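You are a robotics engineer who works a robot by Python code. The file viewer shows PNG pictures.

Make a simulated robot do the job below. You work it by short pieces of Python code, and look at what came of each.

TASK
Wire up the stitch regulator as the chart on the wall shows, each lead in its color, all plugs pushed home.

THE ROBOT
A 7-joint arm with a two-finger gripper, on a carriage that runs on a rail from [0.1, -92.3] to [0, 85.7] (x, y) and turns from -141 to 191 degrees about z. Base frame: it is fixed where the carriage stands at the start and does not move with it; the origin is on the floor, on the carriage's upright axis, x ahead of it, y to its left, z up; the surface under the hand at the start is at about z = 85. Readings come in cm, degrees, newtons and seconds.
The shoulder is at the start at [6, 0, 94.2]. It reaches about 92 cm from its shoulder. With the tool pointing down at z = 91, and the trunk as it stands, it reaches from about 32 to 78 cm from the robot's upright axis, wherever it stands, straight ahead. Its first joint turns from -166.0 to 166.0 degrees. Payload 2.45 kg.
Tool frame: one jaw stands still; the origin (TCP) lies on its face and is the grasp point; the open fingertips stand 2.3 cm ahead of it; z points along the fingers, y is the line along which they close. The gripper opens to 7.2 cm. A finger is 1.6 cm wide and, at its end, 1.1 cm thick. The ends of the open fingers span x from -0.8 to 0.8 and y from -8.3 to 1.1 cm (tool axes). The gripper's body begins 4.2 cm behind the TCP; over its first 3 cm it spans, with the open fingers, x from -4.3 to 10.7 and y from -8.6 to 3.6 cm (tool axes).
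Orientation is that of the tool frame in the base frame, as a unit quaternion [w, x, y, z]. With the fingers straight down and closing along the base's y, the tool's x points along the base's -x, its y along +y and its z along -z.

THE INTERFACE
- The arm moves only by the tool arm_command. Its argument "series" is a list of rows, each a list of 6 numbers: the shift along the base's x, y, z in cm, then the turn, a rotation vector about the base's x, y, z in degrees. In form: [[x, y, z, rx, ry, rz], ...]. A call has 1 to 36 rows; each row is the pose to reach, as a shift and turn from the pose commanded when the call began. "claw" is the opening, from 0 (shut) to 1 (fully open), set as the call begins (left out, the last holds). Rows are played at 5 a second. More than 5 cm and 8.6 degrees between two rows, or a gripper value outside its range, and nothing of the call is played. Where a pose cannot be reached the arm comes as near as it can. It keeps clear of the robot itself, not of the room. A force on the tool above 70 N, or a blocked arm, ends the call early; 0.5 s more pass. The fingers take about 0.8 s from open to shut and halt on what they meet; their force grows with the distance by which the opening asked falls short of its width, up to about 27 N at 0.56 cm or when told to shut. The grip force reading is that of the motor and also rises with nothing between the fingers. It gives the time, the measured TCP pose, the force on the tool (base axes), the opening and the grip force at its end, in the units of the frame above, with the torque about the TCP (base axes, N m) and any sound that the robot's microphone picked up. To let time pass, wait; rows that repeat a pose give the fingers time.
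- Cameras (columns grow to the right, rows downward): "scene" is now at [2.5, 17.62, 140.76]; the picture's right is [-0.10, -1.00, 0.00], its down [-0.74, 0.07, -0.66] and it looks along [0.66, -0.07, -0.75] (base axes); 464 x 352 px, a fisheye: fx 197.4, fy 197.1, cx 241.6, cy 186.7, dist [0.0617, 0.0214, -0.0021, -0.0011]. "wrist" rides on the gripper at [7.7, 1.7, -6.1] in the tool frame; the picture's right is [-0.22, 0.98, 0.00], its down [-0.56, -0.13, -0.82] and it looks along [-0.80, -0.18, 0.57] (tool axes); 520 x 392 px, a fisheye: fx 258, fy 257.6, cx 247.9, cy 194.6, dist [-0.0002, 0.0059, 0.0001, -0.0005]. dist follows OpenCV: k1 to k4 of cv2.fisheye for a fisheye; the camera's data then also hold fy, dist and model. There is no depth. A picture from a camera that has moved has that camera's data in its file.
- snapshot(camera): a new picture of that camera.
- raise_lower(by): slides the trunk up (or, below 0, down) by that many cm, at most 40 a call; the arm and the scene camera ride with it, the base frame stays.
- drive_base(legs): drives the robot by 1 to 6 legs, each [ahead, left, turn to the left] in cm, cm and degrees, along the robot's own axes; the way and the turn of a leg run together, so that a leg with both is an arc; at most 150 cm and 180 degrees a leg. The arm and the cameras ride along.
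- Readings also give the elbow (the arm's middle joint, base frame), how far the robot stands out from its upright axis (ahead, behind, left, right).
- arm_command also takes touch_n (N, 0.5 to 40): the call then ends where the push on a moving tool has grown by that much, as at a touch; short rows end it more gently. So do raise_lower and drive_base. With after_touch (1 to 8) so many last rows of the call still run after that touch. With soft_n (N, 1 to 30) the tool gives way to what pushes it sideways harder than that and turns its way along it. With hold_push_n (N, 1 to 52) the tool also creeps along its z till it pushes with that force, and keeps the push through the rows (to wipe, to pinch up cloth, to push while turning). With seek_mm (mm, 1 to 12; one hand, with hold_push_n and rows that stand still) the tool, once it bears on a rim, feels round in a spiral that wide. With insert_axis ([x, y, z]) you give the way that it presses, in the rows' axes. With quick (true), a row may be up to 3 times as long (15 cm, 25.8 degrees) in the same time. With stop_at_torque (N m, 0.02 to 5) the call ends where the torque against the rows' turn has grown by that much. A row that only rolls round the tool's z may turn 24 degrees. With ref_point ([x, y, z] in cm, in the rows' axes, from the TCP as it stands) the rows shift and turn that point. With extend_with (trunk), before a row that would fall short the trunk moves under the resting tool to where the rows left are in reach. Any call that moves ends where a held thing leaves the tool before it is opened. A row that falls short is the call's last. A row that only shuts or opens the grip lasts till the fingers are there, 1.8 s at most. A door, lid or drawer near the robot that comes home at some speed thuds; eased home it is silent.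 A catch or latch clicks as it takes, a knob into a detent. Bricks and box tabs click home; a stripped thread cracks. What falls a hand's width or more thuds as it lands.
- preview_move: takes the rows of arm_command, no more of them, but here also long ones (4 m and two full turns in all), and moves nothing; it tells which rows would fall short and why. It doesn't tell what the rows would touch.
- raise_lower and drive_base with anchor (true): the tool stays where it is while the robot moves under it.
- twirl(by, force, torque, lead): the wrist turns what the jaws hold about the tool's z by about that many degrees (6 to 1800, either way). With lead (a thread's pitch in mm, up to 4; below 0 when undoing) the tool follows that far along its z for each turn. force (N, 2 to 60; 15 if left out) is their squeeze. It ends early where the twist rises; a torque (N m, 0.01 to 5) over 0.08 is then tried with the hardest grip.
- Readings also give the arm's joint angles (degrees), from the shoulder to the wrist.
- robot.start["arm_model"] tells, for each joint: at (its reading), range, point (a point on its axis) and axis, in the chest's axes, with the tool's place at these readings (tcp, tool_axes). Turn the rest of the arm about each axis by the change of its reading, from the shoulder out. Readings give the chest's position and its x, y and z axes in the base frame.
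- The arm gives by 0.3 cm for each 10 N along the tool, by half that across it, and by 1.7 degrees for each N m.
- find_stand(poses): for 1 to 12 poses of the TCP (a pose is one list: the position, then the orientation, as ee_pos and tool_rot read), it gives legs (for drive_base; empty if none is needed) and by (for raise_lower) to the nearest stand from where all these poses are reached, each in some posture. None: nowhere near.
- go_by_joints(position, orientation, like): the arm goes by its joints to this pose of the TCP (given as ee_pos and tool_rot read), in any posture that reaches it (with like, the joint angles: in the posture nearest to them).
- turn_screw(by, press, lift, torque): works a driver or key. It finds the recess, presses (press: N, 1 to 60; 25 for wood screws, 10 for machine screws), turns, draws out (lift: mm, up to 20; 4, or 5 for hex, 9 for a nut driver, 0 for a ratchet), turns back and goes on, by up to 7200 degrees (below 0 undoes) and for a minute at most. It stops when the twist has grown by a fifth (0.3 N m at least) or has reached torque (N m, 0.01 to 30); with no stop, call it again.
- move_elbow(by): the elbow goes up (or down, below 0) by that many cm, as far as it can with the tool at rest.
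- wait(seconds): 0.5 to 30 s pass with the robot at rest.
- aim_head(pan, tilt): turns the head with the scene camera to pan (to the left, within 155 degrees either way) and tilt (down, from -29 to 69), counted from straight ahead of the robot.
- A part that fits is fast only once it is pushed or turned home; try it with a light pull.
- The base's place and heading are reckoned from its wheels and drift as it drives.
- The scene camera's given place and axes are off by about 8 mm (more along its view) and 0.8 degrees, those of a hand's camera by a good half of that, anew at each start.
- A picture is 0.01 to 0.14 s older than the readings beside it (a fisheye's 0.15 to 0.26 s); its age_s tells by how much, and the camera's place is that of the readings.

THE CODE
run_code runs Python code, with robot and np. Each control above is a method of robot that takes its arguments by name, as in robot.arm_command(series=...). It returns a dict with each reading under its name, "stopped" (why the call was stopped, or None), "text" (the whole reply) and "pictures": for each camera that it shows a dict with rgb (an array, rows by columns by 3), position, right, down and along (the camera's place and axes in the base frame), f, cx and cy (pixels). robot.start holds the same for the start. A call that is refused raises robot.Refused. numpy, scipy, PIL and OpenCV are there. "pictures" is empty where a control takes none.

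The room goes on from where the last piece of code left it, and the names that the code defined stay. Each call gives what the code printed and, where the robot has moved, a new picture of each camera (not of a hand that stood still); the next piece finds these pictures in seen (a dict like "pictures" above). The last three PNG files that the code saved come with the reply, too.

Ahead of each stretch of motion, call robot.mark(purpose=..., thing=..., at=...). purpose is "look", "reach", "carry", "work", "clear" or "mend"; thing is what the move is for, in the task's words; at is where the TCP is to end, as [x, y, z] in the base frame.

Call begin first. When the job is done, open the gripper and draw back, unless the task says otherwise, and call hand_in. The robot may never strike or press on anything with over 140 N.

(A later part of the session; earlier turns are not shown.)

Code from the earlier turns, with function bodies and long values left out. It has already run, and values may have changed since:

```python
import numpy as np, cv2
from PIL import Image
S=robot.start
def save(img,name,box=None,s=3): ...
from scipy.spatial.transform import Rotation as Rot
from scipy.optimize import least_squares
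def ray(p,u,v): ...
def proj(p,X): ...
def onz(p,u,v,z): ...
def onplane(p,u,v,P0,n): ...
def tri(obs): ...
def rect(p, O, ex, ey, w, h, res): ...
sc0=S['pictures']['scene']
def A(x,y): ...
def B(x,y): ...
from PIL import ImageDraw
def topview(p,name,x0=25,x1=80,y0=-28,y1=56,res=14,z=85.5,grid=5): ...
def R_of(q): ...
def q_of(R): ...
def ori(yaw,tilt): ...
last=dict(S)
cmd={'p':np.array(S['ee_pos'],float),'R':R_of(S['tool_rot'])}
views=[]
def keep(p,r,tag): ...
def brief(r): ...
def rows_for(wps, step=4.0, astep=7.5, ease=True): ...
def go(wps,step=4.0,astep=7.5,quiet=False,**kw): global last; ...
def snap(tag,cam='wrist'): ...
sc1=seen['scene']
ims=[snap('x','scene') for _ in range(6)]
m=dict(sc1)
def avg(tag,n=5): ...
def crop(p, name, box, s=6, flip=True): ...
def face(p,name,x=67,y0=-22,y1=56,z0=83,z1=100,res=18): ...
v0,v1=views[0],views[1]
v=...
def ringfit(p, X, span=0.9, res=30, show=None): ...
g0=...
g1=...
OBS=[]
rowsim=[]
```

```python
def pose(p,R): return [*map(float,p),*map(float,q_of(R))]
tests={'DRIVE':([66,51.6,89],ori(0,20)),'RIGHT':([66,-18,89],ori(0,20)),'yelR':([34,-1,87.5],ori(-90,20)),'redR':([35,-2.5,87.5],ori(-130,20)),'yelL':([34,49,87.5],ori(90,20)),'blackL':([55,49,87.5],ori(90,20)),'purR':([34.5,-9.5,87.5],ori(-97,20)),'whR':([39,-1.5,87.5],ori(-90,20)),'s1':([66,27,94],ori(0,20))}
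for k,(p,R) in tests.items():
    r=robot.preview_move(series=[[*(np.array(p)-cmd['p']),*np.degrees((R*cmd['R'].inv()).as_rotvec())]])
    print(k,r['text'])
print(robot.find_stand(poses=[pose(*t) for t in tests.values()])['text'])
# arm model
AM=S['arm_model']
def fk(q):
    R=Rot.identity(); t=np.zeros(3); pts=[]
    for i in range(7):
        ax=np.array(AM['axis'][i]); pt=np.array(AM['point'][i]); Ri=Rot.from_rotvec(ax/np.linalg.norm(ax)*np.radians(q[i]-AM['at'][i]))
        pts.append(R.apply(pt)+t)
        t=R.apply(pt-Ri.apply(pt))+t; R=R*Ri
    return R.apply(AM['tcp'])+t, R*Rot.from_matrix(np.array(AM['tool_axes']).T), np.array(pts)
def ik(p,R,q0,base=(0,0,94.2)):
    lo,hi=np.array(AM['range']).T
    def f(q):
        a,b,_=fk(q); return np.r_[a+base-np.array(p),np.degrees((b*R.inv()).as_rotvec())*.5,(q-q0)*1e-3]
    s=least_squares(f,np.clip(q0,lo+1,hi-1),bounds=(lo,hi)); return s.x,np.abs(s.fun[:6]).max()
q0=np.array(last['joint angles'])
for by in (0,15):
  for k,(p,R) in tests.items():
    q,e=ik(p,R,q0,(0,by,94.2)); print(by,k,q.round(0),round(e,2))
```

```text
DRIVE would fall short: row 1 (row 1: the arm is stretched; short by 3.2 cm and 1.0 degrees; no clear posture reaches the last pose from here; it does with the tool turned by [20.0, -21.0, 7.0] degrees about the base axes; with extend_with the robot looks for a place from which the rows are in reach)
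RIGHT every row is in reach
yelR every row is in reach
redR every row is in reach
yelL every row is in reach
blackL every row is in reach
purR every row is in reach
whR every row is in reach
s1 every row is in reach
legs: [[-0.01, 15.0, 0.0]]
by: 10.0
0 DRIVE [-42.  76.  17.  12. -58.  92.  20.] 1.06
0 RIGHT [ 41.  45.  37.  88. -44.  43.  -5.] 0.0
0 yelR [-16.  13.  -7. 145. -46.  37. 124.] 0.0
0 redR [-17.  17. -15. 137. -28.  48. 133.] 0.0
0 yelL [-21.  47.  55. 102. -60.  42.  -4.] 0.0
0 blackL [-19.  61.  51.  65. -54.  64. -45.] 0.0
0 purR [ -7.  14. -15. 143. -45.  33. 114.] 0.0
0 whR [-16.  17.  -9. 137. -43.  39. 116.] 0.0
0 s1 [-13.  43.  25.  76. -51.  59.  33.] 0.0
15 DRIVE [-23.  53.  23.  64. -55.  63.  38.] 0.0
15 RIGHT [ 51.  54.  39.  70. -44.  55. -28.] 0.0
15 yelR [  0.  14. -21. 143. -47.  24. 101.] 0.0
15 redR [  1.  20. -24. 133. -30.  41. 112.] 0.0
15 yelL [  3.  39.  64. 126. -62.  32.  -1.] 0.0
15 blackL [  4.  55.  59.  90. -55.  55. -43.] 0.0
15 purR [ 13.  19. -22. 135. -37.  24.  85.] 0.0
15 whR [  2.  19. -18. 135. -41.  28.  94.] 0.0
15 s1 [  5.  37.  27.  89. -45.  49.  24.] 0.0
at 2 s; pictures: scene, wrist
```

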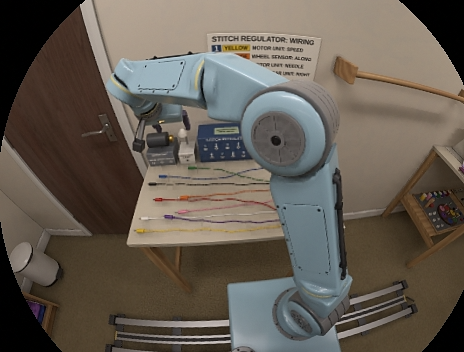

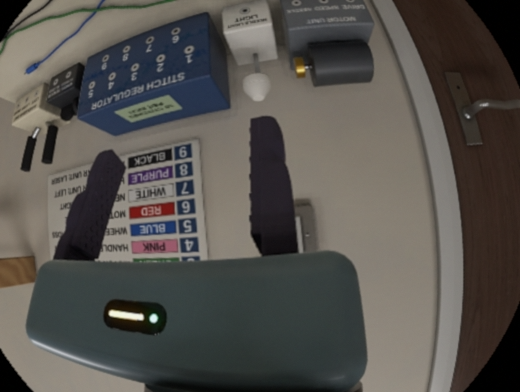

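```python
robot.mark(purpose='reach',thing='black lead, left plug',at=[50,52,115])
r=robot.drive_base(legs=[[0,15,0]]); last=r; brief(r); print(r['robot x, y, heading'],r['chest position'])
cmd['p']=np.array(r['ee_pos'],float); cmd['R']=R_of(r['tool_rot'])
v=avg('driven')
for k,(p,R) in tests.items():
    r=robot.preview_move(series=[[*(np.array(p)-cmd['p']),*np.degrees((R*cmd['R'].inv()).as_rotvec())]])
    print(k,r['text'])
face(v,'a.png',68)
```

```text
stopped None | t 3.0 | pos [49.86, 52.18, 114.93] | F [0.5, 0.8, -0.3] | T [-0.02, 0.03, 0.0] | gap 7.19 0.0 | J [-31.6, 22.6, 23.0, 75.1, -57.2, 79.9, 37.7]
[0.18, 14.85, 0.4] [-0.03, 14.73, 94.15]
DRIVE every row is in reach
RIGHT every row is in reach
yelR every row is in reach
redR every row is in reach
yelL every row is in reach
blackL every row is in reach
purR every row is in reach
whR every row is in reach
s1 every row is in reach
at 3 s; pictures: scene, wrist, a.png
```

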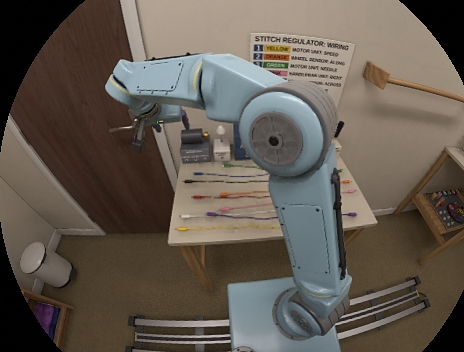

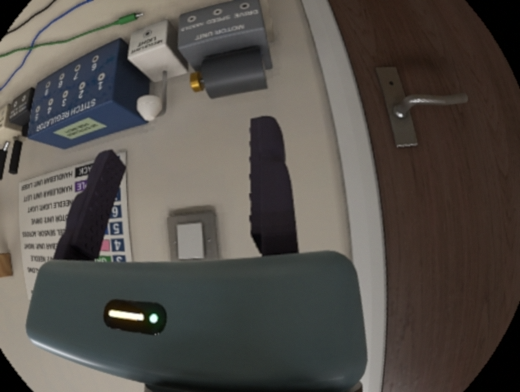

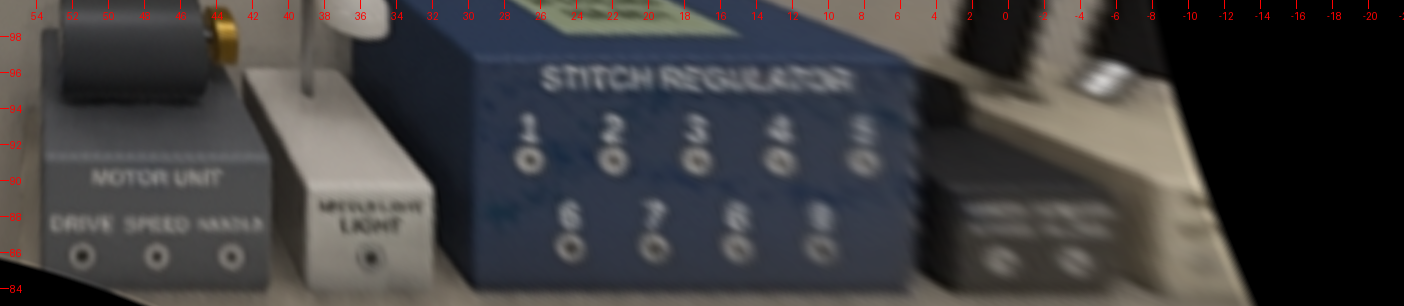

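```python
for v in views: print(v['tag'],v['position'],v['right'],v['along'],v['ee'])
sc2=seen['scene']
for s in (sc0,sc1,sc2): print(s['position'],s['right'],s['along'])
topview(sc1,'a.png'); topview(sc2,'b.png')
Image.fromarray(np.vstack([face(v,None,68) for v in views])).save('c.png')
```

```text
start [ 32.42  26.79 124.79] [ 2.192e-01  9.757e-01 -6.000e-04] [ 0.7992 -0.1798 -0.5736] [ 40.26  24.99 118.7 ]
chart [ 40.12  38.98 116.47] [0.1875 0.9762 0.109 ] [ 0.9791 -0.1769 -0.1002] [ 49.97  37.27 115.  ]
driven [ 39.9   53.81 116.61] [0.1824 0.9771 0.1098] [ 0.9801 -0.1717 -0.1003] [ 49.86  52.18 114.93]
[  2.5   17.62 140.76] [-0.0982 -0.9952  0.    ] [ 0.6612 -0.0653 -0.7473]
[  2.49  17.61 140.76] [-9.830e-02 -9.952e-01 -1.000e-04] [ 0.6613 -0.0653 -0.7473]
[  2.4   32.31 140.75] [-9.390e-02 -9.956e-01  1.000e-04] [ 0.6615 -0.0625 -0.7473]
at 3 s; pictures: a.png, b.png, c.png
```

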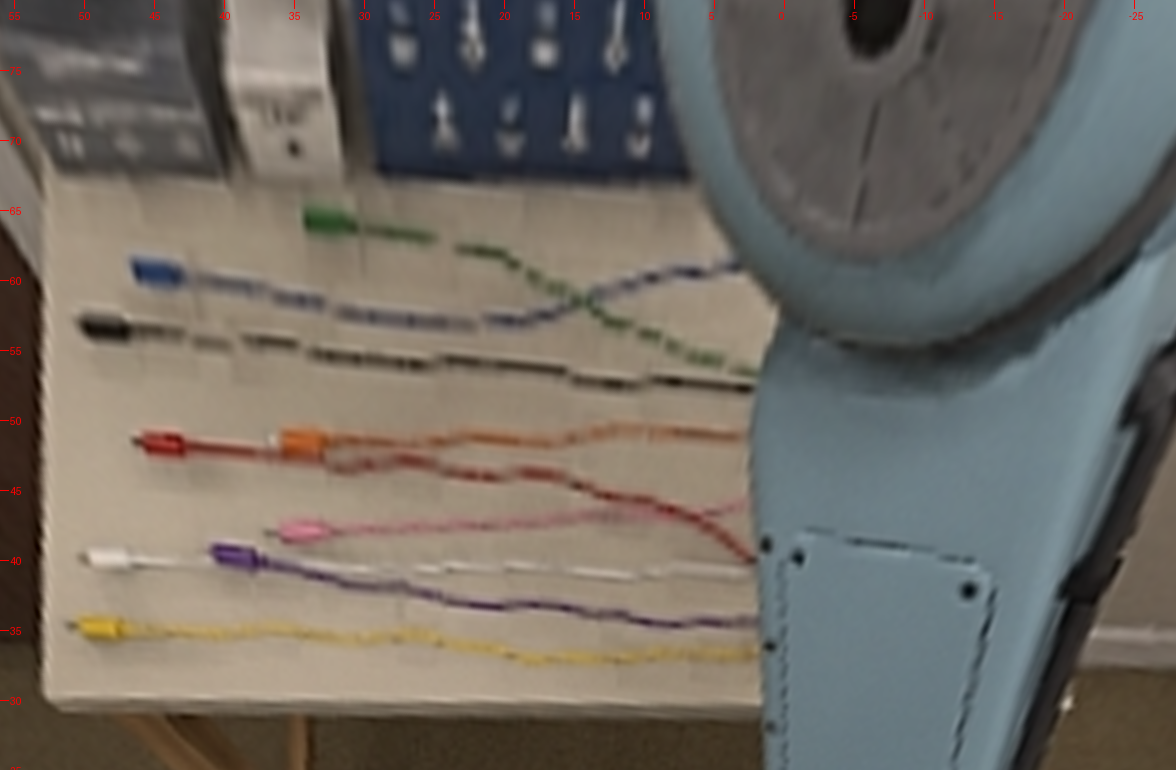

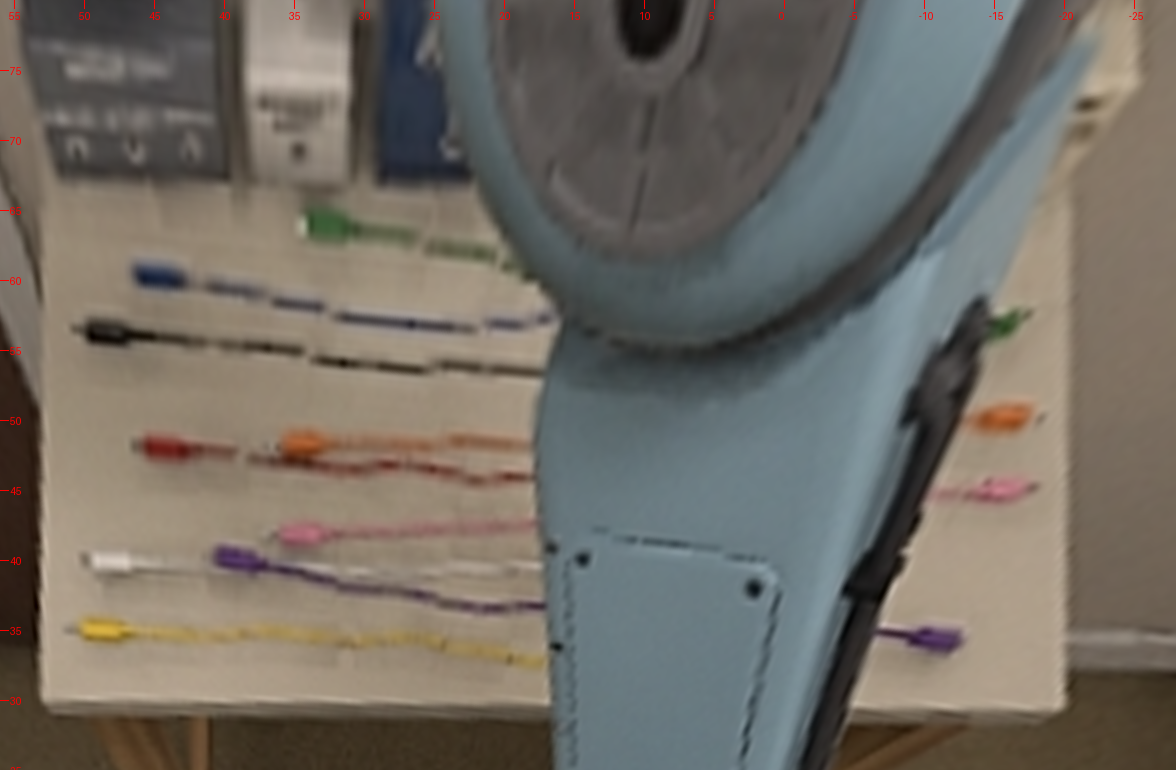

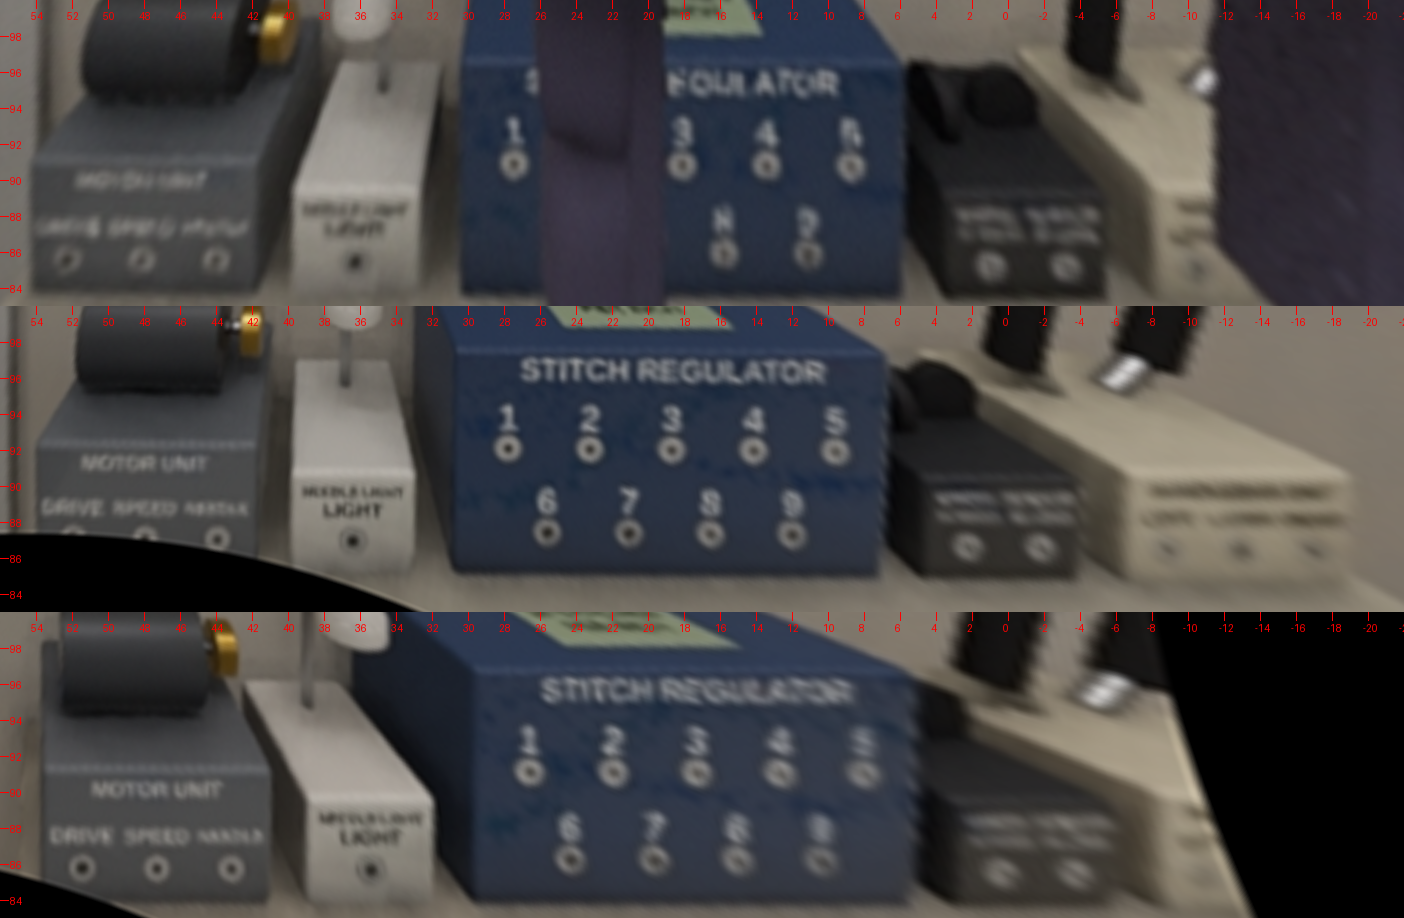

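```python
def look(tag,n=3,wait=True):
    global last
    if wait: last=robot.wait(seconds=0.5)
    return avg(tag,n)
v=look('driven2')
print(last['clock'],last['ee_pos'],v['position'],v['age_s'])
Image.fromarray(np.vstack([face(v,None,67.3) for v in (views[0],views[2],views[3])])).save('c.png')
```

```text
3.5 [49.85, 52.22, 114.93] [ 39.89  53.86 116.61] 0.241
at 4 s; pictures: scene, wrist, c.png
```

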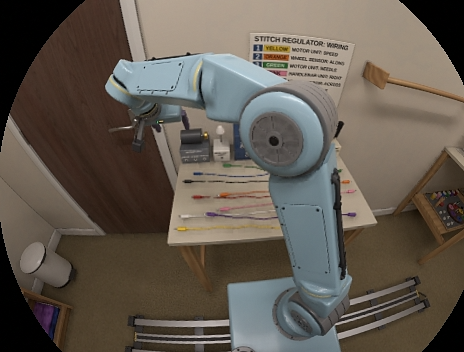

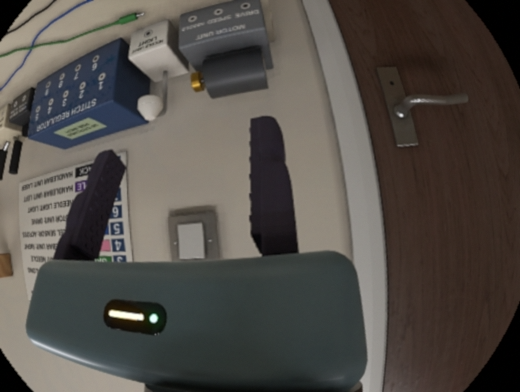

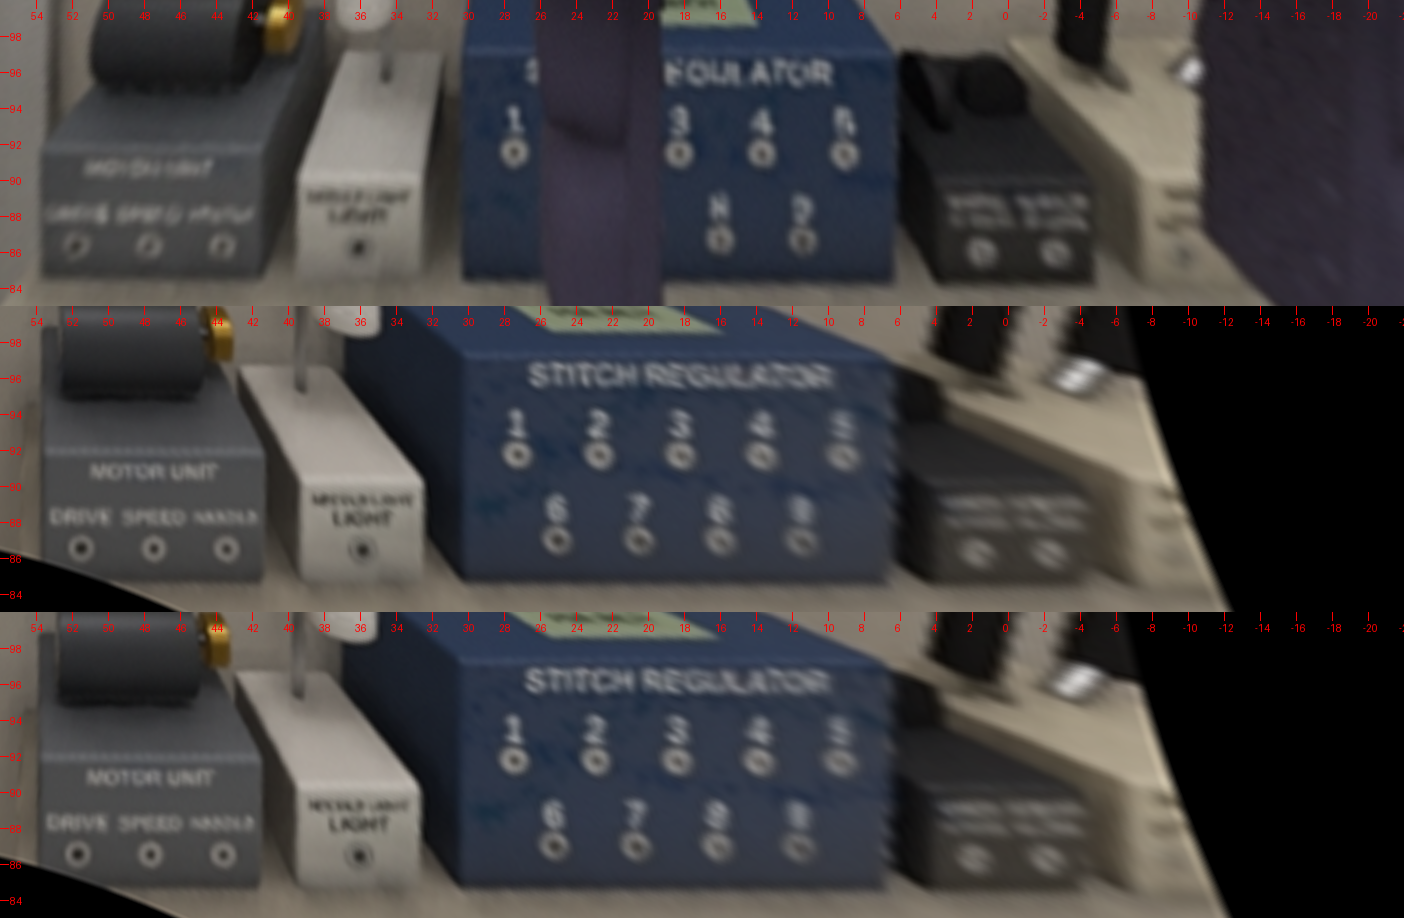

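```python
TILT=18; ZT=85.0; RP=0.6; ZG=2.0
def tcp_for(G,R,c=0.0,zg=None): return np.array(G,float)-R.apply([0,-RP-c,ZG if zg is None else zg])
def hover(G,yaw,back=7,c=0.5,tilt=None):
    R=ori(yaw,TILT if tilt is None else tilt); return tcp_for(G,R,c)-R.apply([0,0,back]),R
p,R=hover([55.6,49.7,85.6],87)
robot.mark(purpose='reach',thing='black lead, left plug',at=list(p))
go([(p,R)],claw=0.36)
v=look('blackL hover')
save(v['rgb'][::-1,::-1].copy(),'b.png',None,2.5)
def local(v,G,name,half=6,res=60,z=None):
    z=G[2] if z is None else z
    x1,y1=G[0]+half,G[1]+half
    I=Image.fromarray(rect(v,[x1,y1,z],[0,-1,0],[-1,0,0],2*half,2*half,res)); d=ImageDraw.Draw(I)
    for x in np.arange(np.ceil(x1-2*half),x1):
        d.line([(0,(x1-x)*res),(8,(x1-x)*res)],fill=(255,0,0)); d.text((10,(x1-x)*res-5),'%g'%x,fill=(255,0,0))
    for y in np.arange(np.ceil(y1-2*half),y1):
        d.line([((y1-y)*res,0),((y1-y)*res,8)],fill=(255,0,0)); d.text(((y1-y)*res-5,10),'%g'%y,fill=(255,0,0))
    if name: I.save(name)
    return I
local(v,[55.6,49.7,85.6],'a.png')
```

```text
stopped None | t 6.4 | pos [54.25, 46.94, 94.22] | F [0.5, 0.4, 0.3] | T [0.0, 0.02, -0.02] | gap 2.6 0.1 | J [2.5, 43.3, 51.9, 89.3, -40.6, 58.8, -51.5]
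    joints allow a turn about the tool's z of: [350.0, -130.0]
at 7 s; pictures: scene, wrist, b.png, a.png
```

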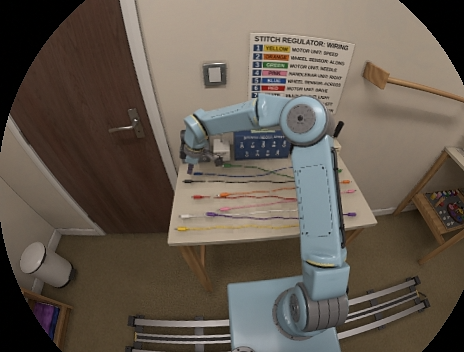

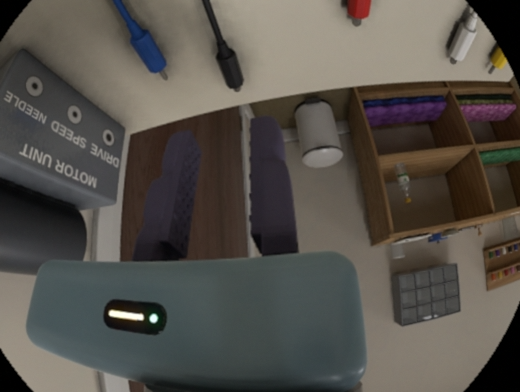

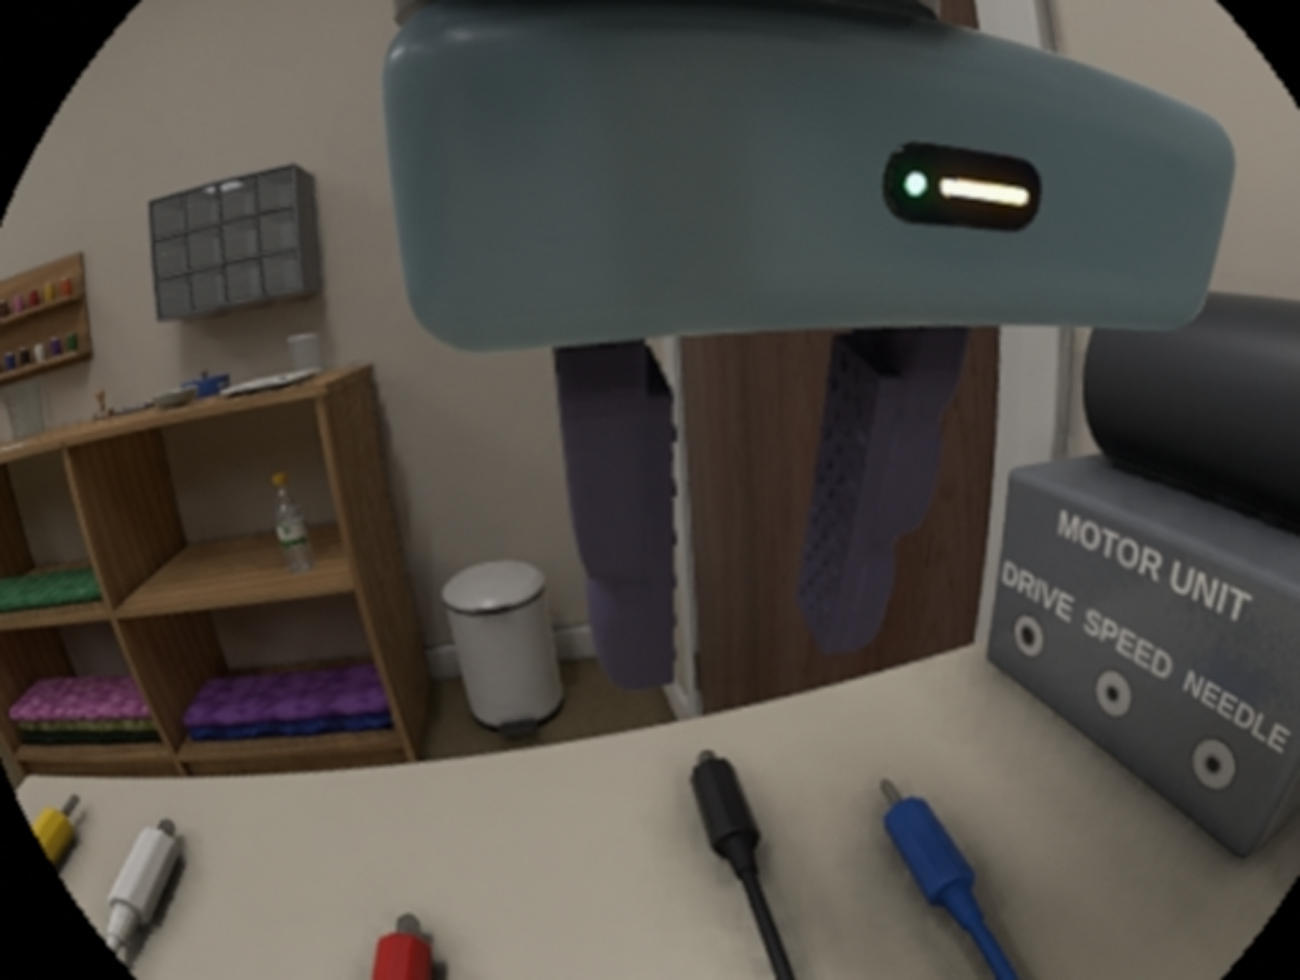

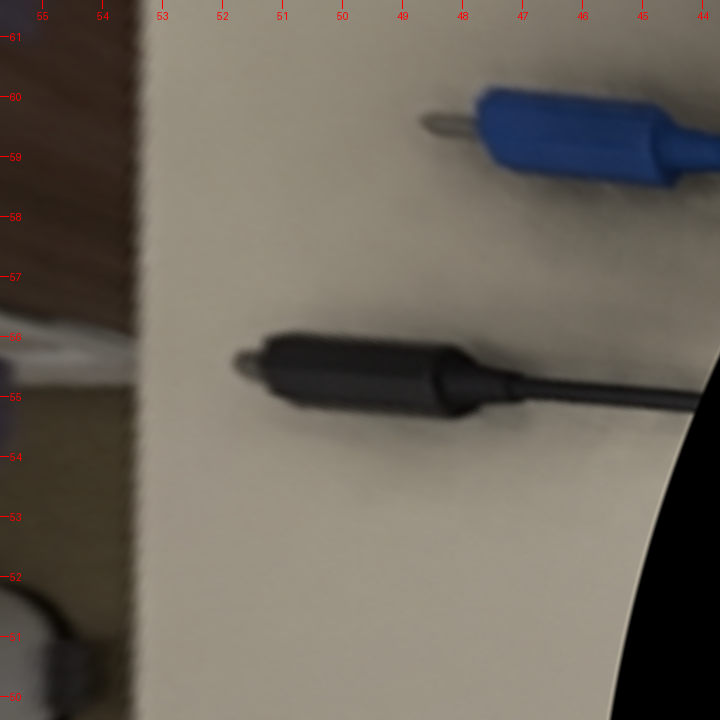

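```python
def ringfit(p,X,span=0.5,res=40,show=None,white=False):
    W=2*(span+0.95)
    im=rect(p,[X[0],X[1]+W/2,X[2]+W/2],[0,-1,0],[0,0,-1],W,W,res)
    g=im.astype(np.float32).mean(2)
    n=int((0.55 if white else 0.9)*res); a,b=np.meshgrid(np.arange(-n,n+1)/res,np.arange(-n,n+1)/res); r=np.hypot(a,b)
    T=np.where(r<0.27,0.0,np.where(r<0.7,1.0,1.0 if white else 0.0)).astype(np.float32); T=cv2.GaussianBlur(T,(0,0),0.1*res)
    M=cv2.matchTemplate(g,T,cv2.TM_CCOEFF_NORMED); _,mx,_,loc=cv2.minMaxLoc(M)
    c=np.array(loc)+n
    Y=np.array([X[0],X[1]+W/2-c[0]/res,X[2]+W/2-c[1]/res])
    if show is not None:
        im=im.copy(); cv2.drawMarker(im,(int(c[0]),int(c[1])),(255,0,0),cv2.MARKER_CROSS,10,1); show.append(cv2.resize(im,(110,110)))
    return proj(p,Y),mx,Y
SOCK={'DRIVE':(51.7,86.55),'SPEED':(47.7,86.55),'NEEDLE':(43.6,86.55),'LIGHT':(36.1,86.45),'ACROSS':(1.7,86.3),'ALONG':(-2.3,86.3),'LEFT':(-9.5,86.3),'LASER':(-13.5,86.3),'RIGHT':(-17.5,86.3)}
for i in range(5): SOCK[str(i+1)]=(27.4-4.55*i,91.7)
for i in range(4): SOCK[str(i+6)]=(25.1-4.55*i,86.95)
SOCK={k:np.array([67.3,*v]) for k,v in SOCK.items()}
WHITE=('LIGHT','LEFT','LASER','RIGHT')
OBS=[]
def addobs(i,names,cam=None,span=0.5,thr=0.7):
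    sh=[]; p=views[i] if cam is None else cam
    for k in names:
        uv,s,Y=ringfit(p,SOCK[k],span,show=sh,white=k in WHITE)
        if s>thr: OBS.append([i,k,*uv,1.0])
        print(i,k,uv.round(1),round(s,2),(Y-SOCK[k]).round(2),'' if s>thr else 'skipped')
    im=np.hstack(sh); return np.pad(im,((0,0),(0,max(0,110*13-im.shape[1])),(0,0)))
ims=[addobs(0,['DRIVE','SPEED','NEEDLE','LIGHT','1','3','4','5','8','9','ACROSS','ALONG']),
addobs(3,['DRIVE','SPEED','NEEDLE','LIGHT','1','2','3','4','5','6','7','8','9']),
addobs(4,['DRIVE','SPEED','NEEDLE'],span=0.9)]
Image.fromarray(np.vstack(ims)).save('a.png')
crop(views[4],'b.png',(120,0,310,190),6)
```

```text
0 DRIVE [402.8 122.1] 0.73 [ 0.    0.08 -0.12] 
0 SPEED [385.7 123.4] 0.89 [ 0.    0.03 -0.15] 
0 NEEDLE [367.8 125. ] 0.88 [ 0.    0.08 -0.15] 
0 LIGHT [332.1 128.1] 0.92 [ 0.    0.   -0.25] 
0 1 [292.8 152.8] 0.94 [ 0.    0.05 -0.1 ] 
0 3 [244.6 159.3] 0.93 [ 0.   0.  -0.2] 
0 4 [221.4 163.1] 0.92 [ 0.   -0.05 -0.17] 
0 5 [199.4 166.5] 0.92 [ 0.   -0.1  -0.25] 
0 8 [233.8 144. ] 0.89 [ 0.   0.  -0.2] 
0 9 [212.5 147.6] 0.83 [ 0.   -0.03 -0.25] 
0 ACROSS [170.6 153.6] 0.85 [ 0.   -0.23 -0.25] 
0 ALONG [155.1 156.8] 0.85 [ 0.  -0.3 -0.3] 
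3 DRIVE [245.    5.4] 0.78 [0.   0.   0.03] 
3 SPEED [217.9  11.4] 0.97 [ 0.   -0.05  0.  ] 
3 NEEDLE [192.   18.4] 0.97 [0.   0.03 0.  ] 
3 LIGHT [147.7  33. ] 0.95 [ 0.   -0.05  0.  ] 
3 1 [101.4  76.3] 0.95 [0.   0.05 0.1 ] 
3 2 [82.1 85.1] 0.94 [0.   0.05 0.05] 
3 3 [65.3 93.6] 0.91 [0.   0.1  0.05] 
3 4 [ 50.5 101.5] 0.89 [0.   0.12 0.03] 
3 5 [ 37.6 108.8] 0.87 [0.   0.15 0.  ] 
3 6 [95.2 58.4] 0.86 [0.   0.12 0.1 ] 
3 7 [77.5 67.5] 0.87 [0.   0.18 0.1 ] 
3 8 [61.7 76.2] 0.86 [0.   0.18 0.08] 
3 9 [47.8 84.3] 0.82 [0.   0.22 0.05] 
4 DRIVE [108.2 137.2] 0.77 [ 0.   -0.02 -0.12] 
4 SPEED [ 74.3 114.1] 0.93 [ 0.   -0.17 -0.12] 
4 NEEDLE [34.2 85.6] 0.91 [ 0.   -0.23 -0.15]
at 7 s; pictures: a.png, b.png
```

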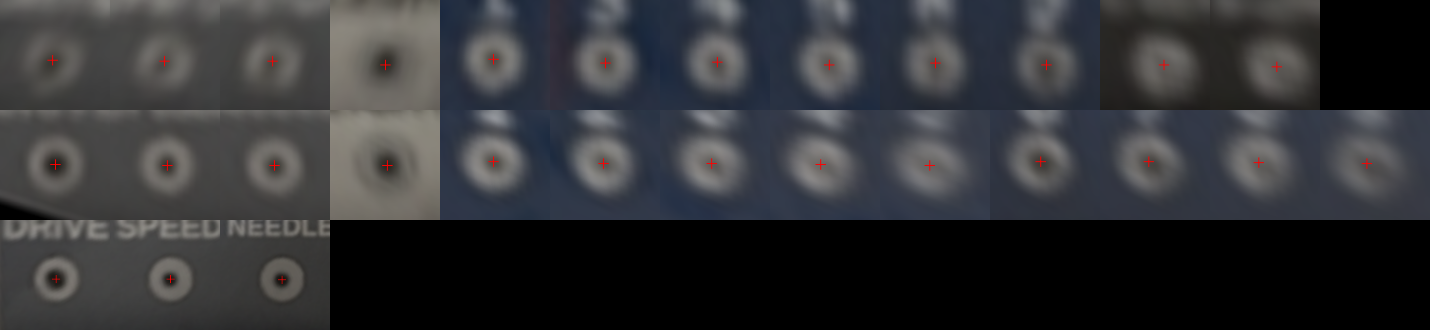

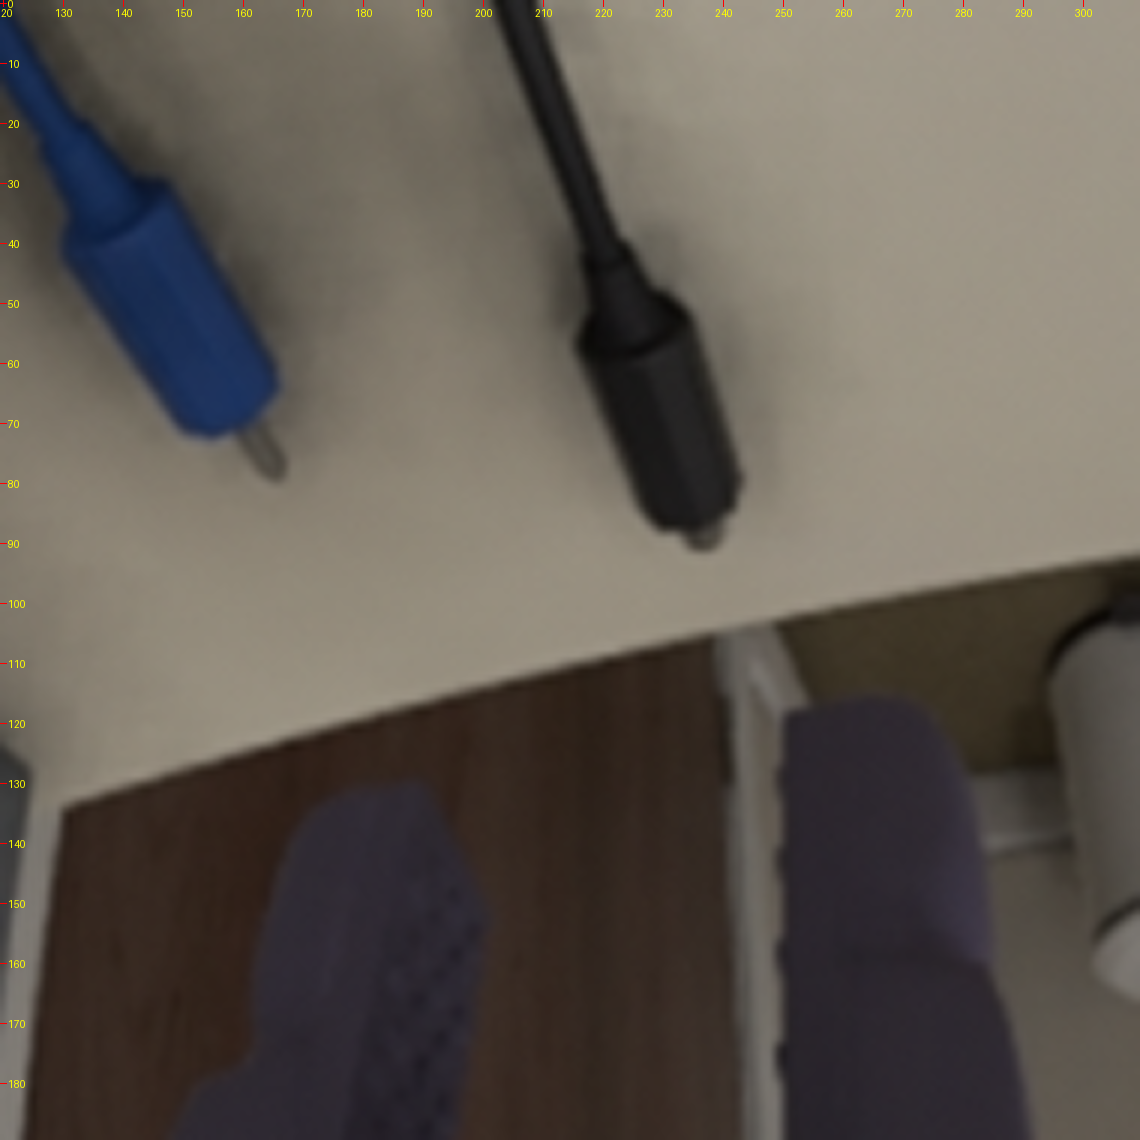

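```python
for v in views:
    Ri=v['Rt'].inv(); print(v['tag'],Ri.apply(v['position']-v['ee']).round(3),Ri.apply(v['right']).round(4),Ri.apply(v['along']).round(4))
def camR(v): return Rot.from_matrix(np.array([v['right'],v['down'],v['along']]).T)
def mountmean():
    T=np.mean([v['Rt'].inv().apply(v['position']-v['ee']) for v in views],0)
    Rm=Rot.concatenate([v['Rt'].inv()*camR(v) for v in views]).mean()
    return T,Rm
CAL=np.zeros(6); B0=np.zeros(3)
def fix(v,cal=None,b=None):
    cal=CAL if cal is None else cal; b=B0 if b is None else b
    R=camR(v); P=np.array(v['position'])+R.apply(cal[:3]); R=R*Rot.from_rotvec(np.radians(cal[3:]))
    if v['tag']=='start':
        Z=Rot.from_euler('z',b[2],degrees=True); P=Z.apply(P)+[b[0],b[1],0]; R=Z*R
    M=R.as_matrix(); q=dict(v); q.update(position=P,right=M[:,0],down=M[:,1],along=M[:,2]); return q
def toolcam(v,cal=None):
    T,Rm=MT; M=Rm.as_matrix(); q=dict(v); q.update(position=T,right=M[:,0],down=M[:,1],along=M[:,2],tag='tool'); return fix(q,cal)
FING=[([0.8,0,2.3],(250,118.5)),([0.8,-2.6,2.3],(190.5,130.5)),([-0.8,-2.6,2.3],(200.5,151)),([0.8,-7.19,2.3],(111,149.5)),([-0.8,-7.19,2.3],(124.5,166.5))]
def BA(fw=0.4,verbose=True):
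    global CAL,B0,MT
    MT=mountmean()
    names=sorted({o[1] for o in OBS}); P0=np.array([SOCK[k] for k in names])
    def f(x):
        cal=x[:6]; b=x[6:9]; P=x[9:].reshape(-1,3); cams={i:fix(views[i],cal,b) for i in {o[0] for o in OBS}}
        r=[(proj(cams[o[0]],P[names.index(o[1])])-o[2:4])*o[4]/0.4 for o in OBS]
        tc=toolcam(views[0],cal)
        r+=[(proj(tc,X)-uv)*fw for X,uv in FING]
        r+=[cal[:3]/0.35,cal[3:]/0.45,b/[0.2,0.3,0.3],(P-P0).ravel()/1.0]
        return np.concatenate(r)
    s=least_squares(f,np.r_[CAL,B0,P0.ravel()],loss='soft_l1',f_scale=2); x=s.x
    CAL=x[:6]; B0=x[6:9]; C=np.sqrt(np.diag(np.linalg.inv(s.jac.T@s.jac)))
    for i,k in enumerate(names): SOCK[k]=x[9+3*i:12+3*i]
    if verbose:
        print('cal',CAL.round(2),'+-',C[:6].round(2),'base',B0.round(2),'rms px',round(float(np.sqrt(np.mean((s.fun[:2*len(OBS)]*0.4)**2))),2))
        print('fingers',(s.fun[2*len(OBS):2*len(OBS)+2*len(FING)]/fw).round(1))
        for i,k in enumerate(names): print(' ',k,SOCK[k].round(2),C[9+3*i:12+3*i].round(2))
BA(0.02); BA(0.4)
```

```text
start [ 7.84   1.788 -6.094] [-0.2192  0.9757 -0.0014] [-0.7992 -0.1787  0.574 ]
chart [ 7.817  1.71  -6.17 ] [-0.2169  0.9762 -0.0014] [-0.7999 -0.1769  0.5735]
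driven [ 7.788  1.702 -6.413] [-0.2175  0.9761  0.0011] [-0.7987 -0.1786  0.5747]
driven2 [ 7.788  1.712 -6.413] [-2.173e-01  9.761e-01  7.000e-04] [-0.7987 -0.1783  0.5748]
blackL hover [ 7.563  1.826 -6.265] [-0.2161  0.9764 -0.002 ] [-0.7991 -0.1757  0.5749]
cal [-0.18  0.12  0.07 -0.02 -0.18  0.08] +- [0.19 0.23 0.14 0.24 0.2  0.24] base [0.11 0.04 0.07] rms px 0.06
fingers [-1.8  5.5  1.2  4.4  3.2  7.2  1.8  4.5  4.   6.4]
  1 [67.23 27.22 91.89] [0.18 0.15 0.25]
  2 [67.22 22.67 91.83] [0.58 0.66 0.55]
  3 [67.23 18.13 91.79] [0.21 0.2  0.27]
  4 [67.28 13.54 91.73] [0.22 0.23 0.29]
  5 [67.28  8.96 91.67] [0.23 0.26 0.31]
  6 [67.28 24.94 87.08] [0.57 0.6  0.62]
  7 [67.28 20.43 87.07] [0.54 0.65 0.59]
  8 [67.29 15.83 87.  ] [0.21 0.21 0.3 ]
  9 [67.3  11.26 86.93] [0.23 0.25 0.32]
  ACROSS [67.19  1.42 86.38] [0.63 0.48 0.69]
  ALONG [67.14 -2.6  86.38] [0.62 0.53 0.68]
  DRIVE [67.3  51.44 86.69] [0.11 0.17 0.23]
  LIGHT [67.26 35.81 86.54] [0.17 0.14 0.26]
  NEEDLE [67.39 43.34 86.57] [0.17 0.12 0.27]
  SPEED [67.32 47.39 86.66] [0.13 0.15 0.24]
cal [-0.12  0.41  0.07  0.11 -0.16  0.14] +- [0.08 0.07 0.13 0.2  0.19 0.2 ] base [ 0.05 -0.    0.11] rms px 0.06
fingers [-3.4 -0.3 -0.  -1.1  2.   2.1  1.1 -0.2  3.2  2. ]
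  1 [67.22 27.3  92.1 ] [0.18 0.12 0.2 ]
  2 [67.3  22.65 91.95] [0.58 0.65 0.54]
  3 [67.22 18.22 91.99] [0.2  0.17 0.24]
  4 [67.27 13.62 91.92] [0.21 0.2  0.26]
  5 [67.27  9.05 91.85] [0.22 0.24 0.28]
  6 [67.36 24.92 87.18] [0.56 0.59 0.61]
  7 [67.35 20.4  87.17] [0.54 0.65 0.59]
  8 [67.27 15.92 87.19] [0.21 0.19 0.27]
  9 [67.29 11.36 87.12] [0.22 0.22 0.29]
  ACROSS [67.28  1.45 86.44] [0.62 0.47 0.69]
  ALONG [67.22 -2.57 86.43] [0.61 0.52 0.67]
  DRIVE [67.27 51.52 86.91] [0.11 0.11 0.13]
  LIGHT [67.24 35.88 86.75] [0.17 0.1  0.21]
  NEEDLE [67.36 43.42 86.8 ] [0.15 0.08 0.15]
  SPEED [67.29 47.47 86.89] [0.13 0.09 0.14]
at 7 s; pictures: none, as the robot has not moved
```

```python
MT=(np.array([7.72,1.72,-6.13]),mountmean()[1])
def mountmean(): return MT
def truepose(v):
    R=camR(v)*MT[1].inv(); return np.array(v['position'])-R.apply(MT[0]),R
for v in views:
    p,R=truepose(v); print(v['tag'],p.round(2),v['ee'],np.degrees((R*v['Rt'].inv()).as_rotvec()).round(2))
print('cmd',cmd['p'].round(2),np.degrees((truepose(views[-1])[1]*cmd['R'].inv()).as_rotvec()).round(2))
q=np.array(last['joint angles']); a,b,_=fk(q); print(a+last['chest position'])
BA(0.25)
Image.fromarray(np.vstack([face(fix(v),None,67.28) for v in (views[0],views[3],views[4])])).save('c.png')
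```

```text
start [ 40.14  25.05 118.67] [ 40.26  24.99 118.7 ] [ 0.04 -0.04 -0.1 ]
chart [ 49.87  37.27 115.  ] [ 49.97  37.27 115.  ] [ 0.01 -0.07  0.04]
driven [ 49.66  52.15 115.14] [ 49.86  52.18 114.93] [-0.08  0.04 -0.05]
driven2 [ 49.65  52.2  115.14] [ 49.85  52.22 114.93] [-0.06  0.04 -0.03]
blackL hover [54.15 47.05 94.4 ] [54.27 46.93 94.23] [-0.02  0.06  0.1 ]
cmd [54.36 46.98 94.16] [ 0.05  0.06 -0.02]
[54.39744035 46.95912232 94.14235012]
cal [-0.13  0.44  0.03  0.04 -0.14  0.08] +- [0.11 0.1  0.13 0.21 0.19 0.2 ] base [0.03 0.01 0.11] rms px 0.06
fingers [-2.7 -0.   0.2 -0.8  2.3  2.5  0.8  0.1  2.9  2.3]
  1 [67.19 27.29 92.22] [0.18 0.13 0.21]
  2 [67.32 22.59 92.04] [0.58 0.65 0.54]
  3 [67.19 18.22 92.12] [0.2  0.18 0.24]
  4 [67.25 13.63 92.06] [0.21 0.21 0.26]
  5 [67.25  9.06 92.  ] [0.23 0.24 0.28]
  6 [67.39 24.86 87.26] [0.56 0.59 0.61]
  7 [67.38 20.34 87.25] [0.54 0.65 0.59]
  8 [67.25 15.92 87.34] [0.21 0.19 0.28]
  9 [67.27 11.37 87.27] [0.22 0.22 0.3 ]
  ACROSS [67.34  1.42 86.52] [0.62 0.47 0.69]
  ALONG [67.29 -2.6  86.52] [0.61 0.52 0.67]
  DRIVE [67.25 51.48 87.01] [0.11 0.12 0.14]
  LIGHT [67.22 35.86 86.87] [0.17 0.11 0.21]
  NEEDLE [67.34 43.39 86.91] [0.15 0.08 0.17]
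  SPEED [67.27 47.44 86.99] [0.13 0.1  0.15]
at 7 s; pictures: c.png
```

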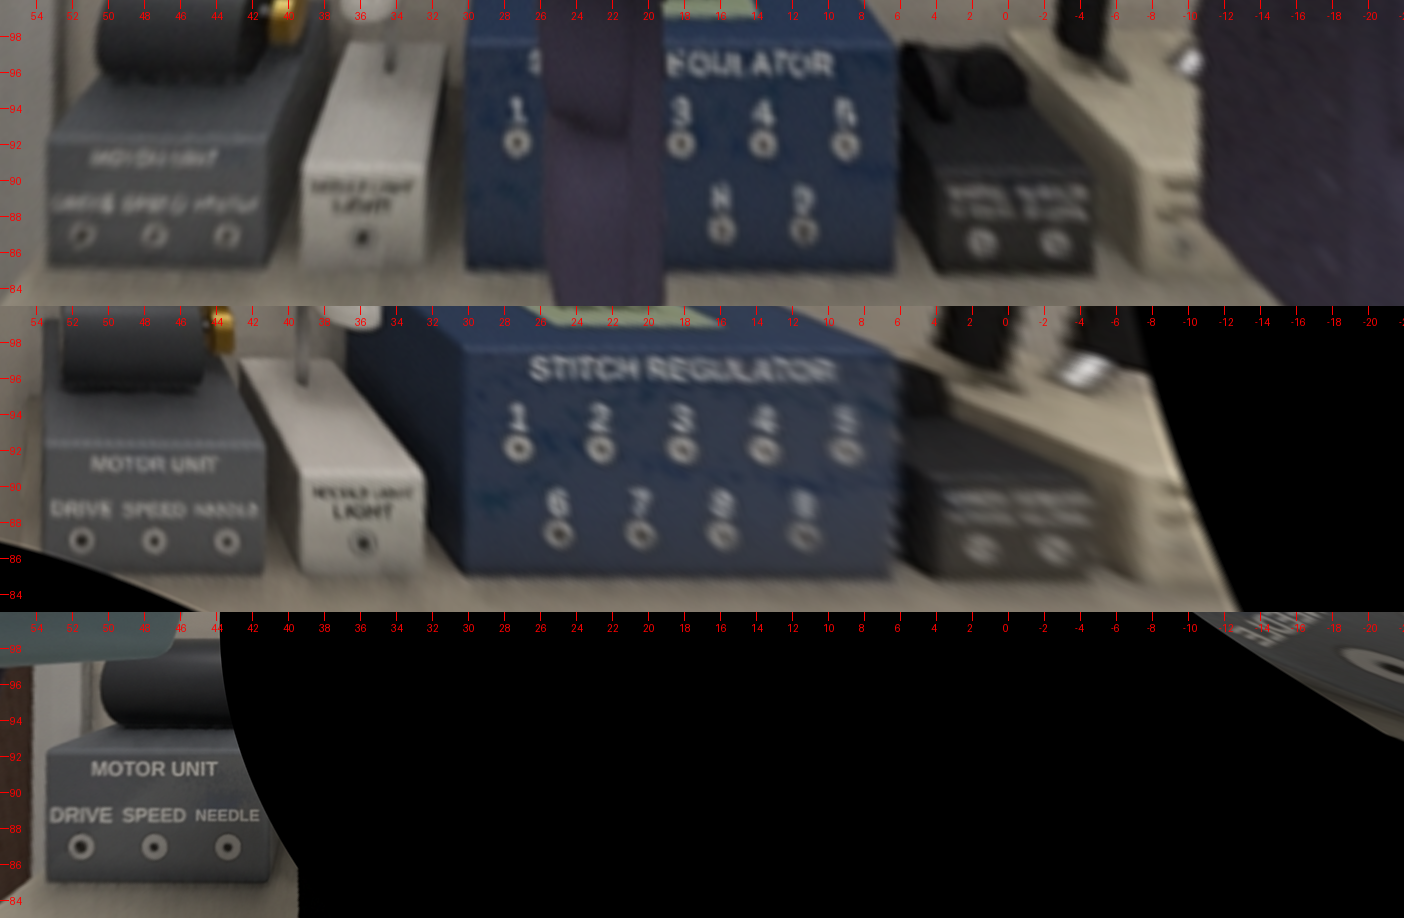

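```python
from scipy.optimize import minimize
from scipy.ndimage import map_coordinates, gaussian_filter
ZT=85.05; LP=2.6
def cyl(C,d,a,b,r0,r1=None,n=24):
    r1=r0 if r1 is None else r1
    d=np.array(d,float); u=np.cross(d,[0,0,1.]); u/=np.linalg.norm(u); w=np.cross(u,d)
    t=np.linspace(0,2*np.pi,n,endpoint=False); c=np.cos(t)[:,None]*u+np.sin(t)[:,None]*w
    return np.vstack([C+a*d+r0*c,C+b*d+r1*c])
def hullpts(uv,n=80):
    h=cv2.convexHull(uv.astype(np.float32))[:,0,:].astype(float); h=np.vstack([h,h[:1]])
    s=np.r_[0,np.cumsum(np.linalg.norm(np.diff(h,axis=0),axis=1))]; t=np.linspace(0,s[-1],n,endpoint=False)
    P=np.stack([np.interp(t,s,h[:,0]),np.interp(t,s,h[:,1])],1); T=np.roll(P,-1,0)-np.roll(P,1,0); T/=np.linalg.norm(T,axis=1)[:,None]
    return P,np.stack([T[:,1],-T[:,0]],1)
def dirv(yaw,pitch=0): 
    y,p=np.radians([yaw,pitch]); return np.array([np.cos(y)*np.cos(p),np.sin(y)*np.cos(p),np.sin(p)])
def edgescore(cam,img,C,d,r,L):
    P,N=hullpts(proj(cam,cyl(C,d,-L/2,L/2,r)))
    a=P+N*1.2; b=P-N*1.2
    g=np.stack([map_coordinates(img[...,c],[a[:,1],a[:,0]],order=1,mode='nearest')-map_coordinates(img[...,c],[b[:,1],b[:,0]],order=1,mode='nearest') for c in range(3)],1)
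    return np.mean(np.linalg.norm(g,axis=1)**0.7)
def drawplug(cam,C,d,name=None,r=None,L=None,pad=45,s=6,extra=None):
    r=RP if r is None else r; L=LP if L is None else L
    c=proj(cam,C); H,W=cam['rgb'].shape[:2]
    x0=int(np.clip(c[0]-pad,0,W-2*pad)); y0=int(np.clip(c[1]-pad,0,H-2*pad))
    a=cv2.resize(cam['rgb'][y0:y0+2*pad,x0:x0+2*pad],None,fx=s,fy=s,interpolation=cv2.INTER_CUBIC)
    a=(255*(a/255.)**0.7).astype(np.uint8)
    f=lambda uv:((uv-[x0,y0]+.5)*s).round().astype(np.int32)
    for P in f(hullpts(proj(cam,cyl(C,d,-L/2,L/2,r)),40)[0]): cv2.circle(a,tuple(map(int,P)),1,(0,255,255),-1)
    for t in (-L/2-1.1,-L/2,L/2,L/2+0.5,L/2+1.0,L/2+1.5): cv2.drawMarker(a,tuple(map(int,f(proj(cam,C+t*d)))),(255,0,255),cv2.MARKER_CROSS,7,1)
    if extra is not None:
        for X in extra: cv2.drawMarker(a,tuple(map(int,f(proj(cam,X)))),(0,255,0),cv2.MARKER_CROSS,9,1)
    if name: Image.fromarray(a).save(name)
    return a
def fitplug(v,x,y,yaw,free=False,z=None,span=0.8,aspan=10):
    cam=fix(v); img=gaussian_filter(cam['rgb'].astype(float),(0.6,0.6,0))
    def un(q):
        r,L=(q[3],q[4]) if free else (RP,LP)
        return np.array([q[0],q[1],(ZT+r) if z is None else z]),dirv(q[2]*10),r,L
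    cost=lambda q:-edgescore(cam,img,*un(q))
    ex=[RP,LP] if free else []
    g=np.arange(-span,span+.01,0.16)
    c=sorted([(cost([x+a,y+b,(yaw+w)/10]+ex),[x+a,y+b,(yaw+w)/10]+ex) for a in g for b in g for w in np.arange(-aspan,aspan+1,7)],key=lambda t:t[0])[:4]
    best=min((minimize(cost,q,method='Nelder-Mead',options=dict(xatol=3e-3,fatol=1e-3,initial_simplex=np.vstack([q,q+0.1*np.eye(len(q))]))) for _,q in c),key=lambda s:s.fun)
    C,d,r,L=un(best.x); print('plug',C.round(2),'yaw',round(best.x[2]*10,1),'r',round(r,3),'L',round(L,2),'score',round(-best.fun,1))
    return C,best.x[2]*10,drawplug(cam,C,d,None,r,L)
v=views[4]
C1,y1,i1=fitplug(v,55.4,49.5,86,True); C2,y2,i2=fitplug(v,59.3,46,86,True)
Image.fromarray(np.hstack([i1,i2])).save('a.png')
```

```text
plug [55.64 49.81 85.67] yaw 85.3 r 0.624 L 2.7 score 22.4
plug [59.71 46.53 85.68] yaw 83.9 r 0.631 L 2.16 score 14.3
at 7 s; pictures: a.png
```

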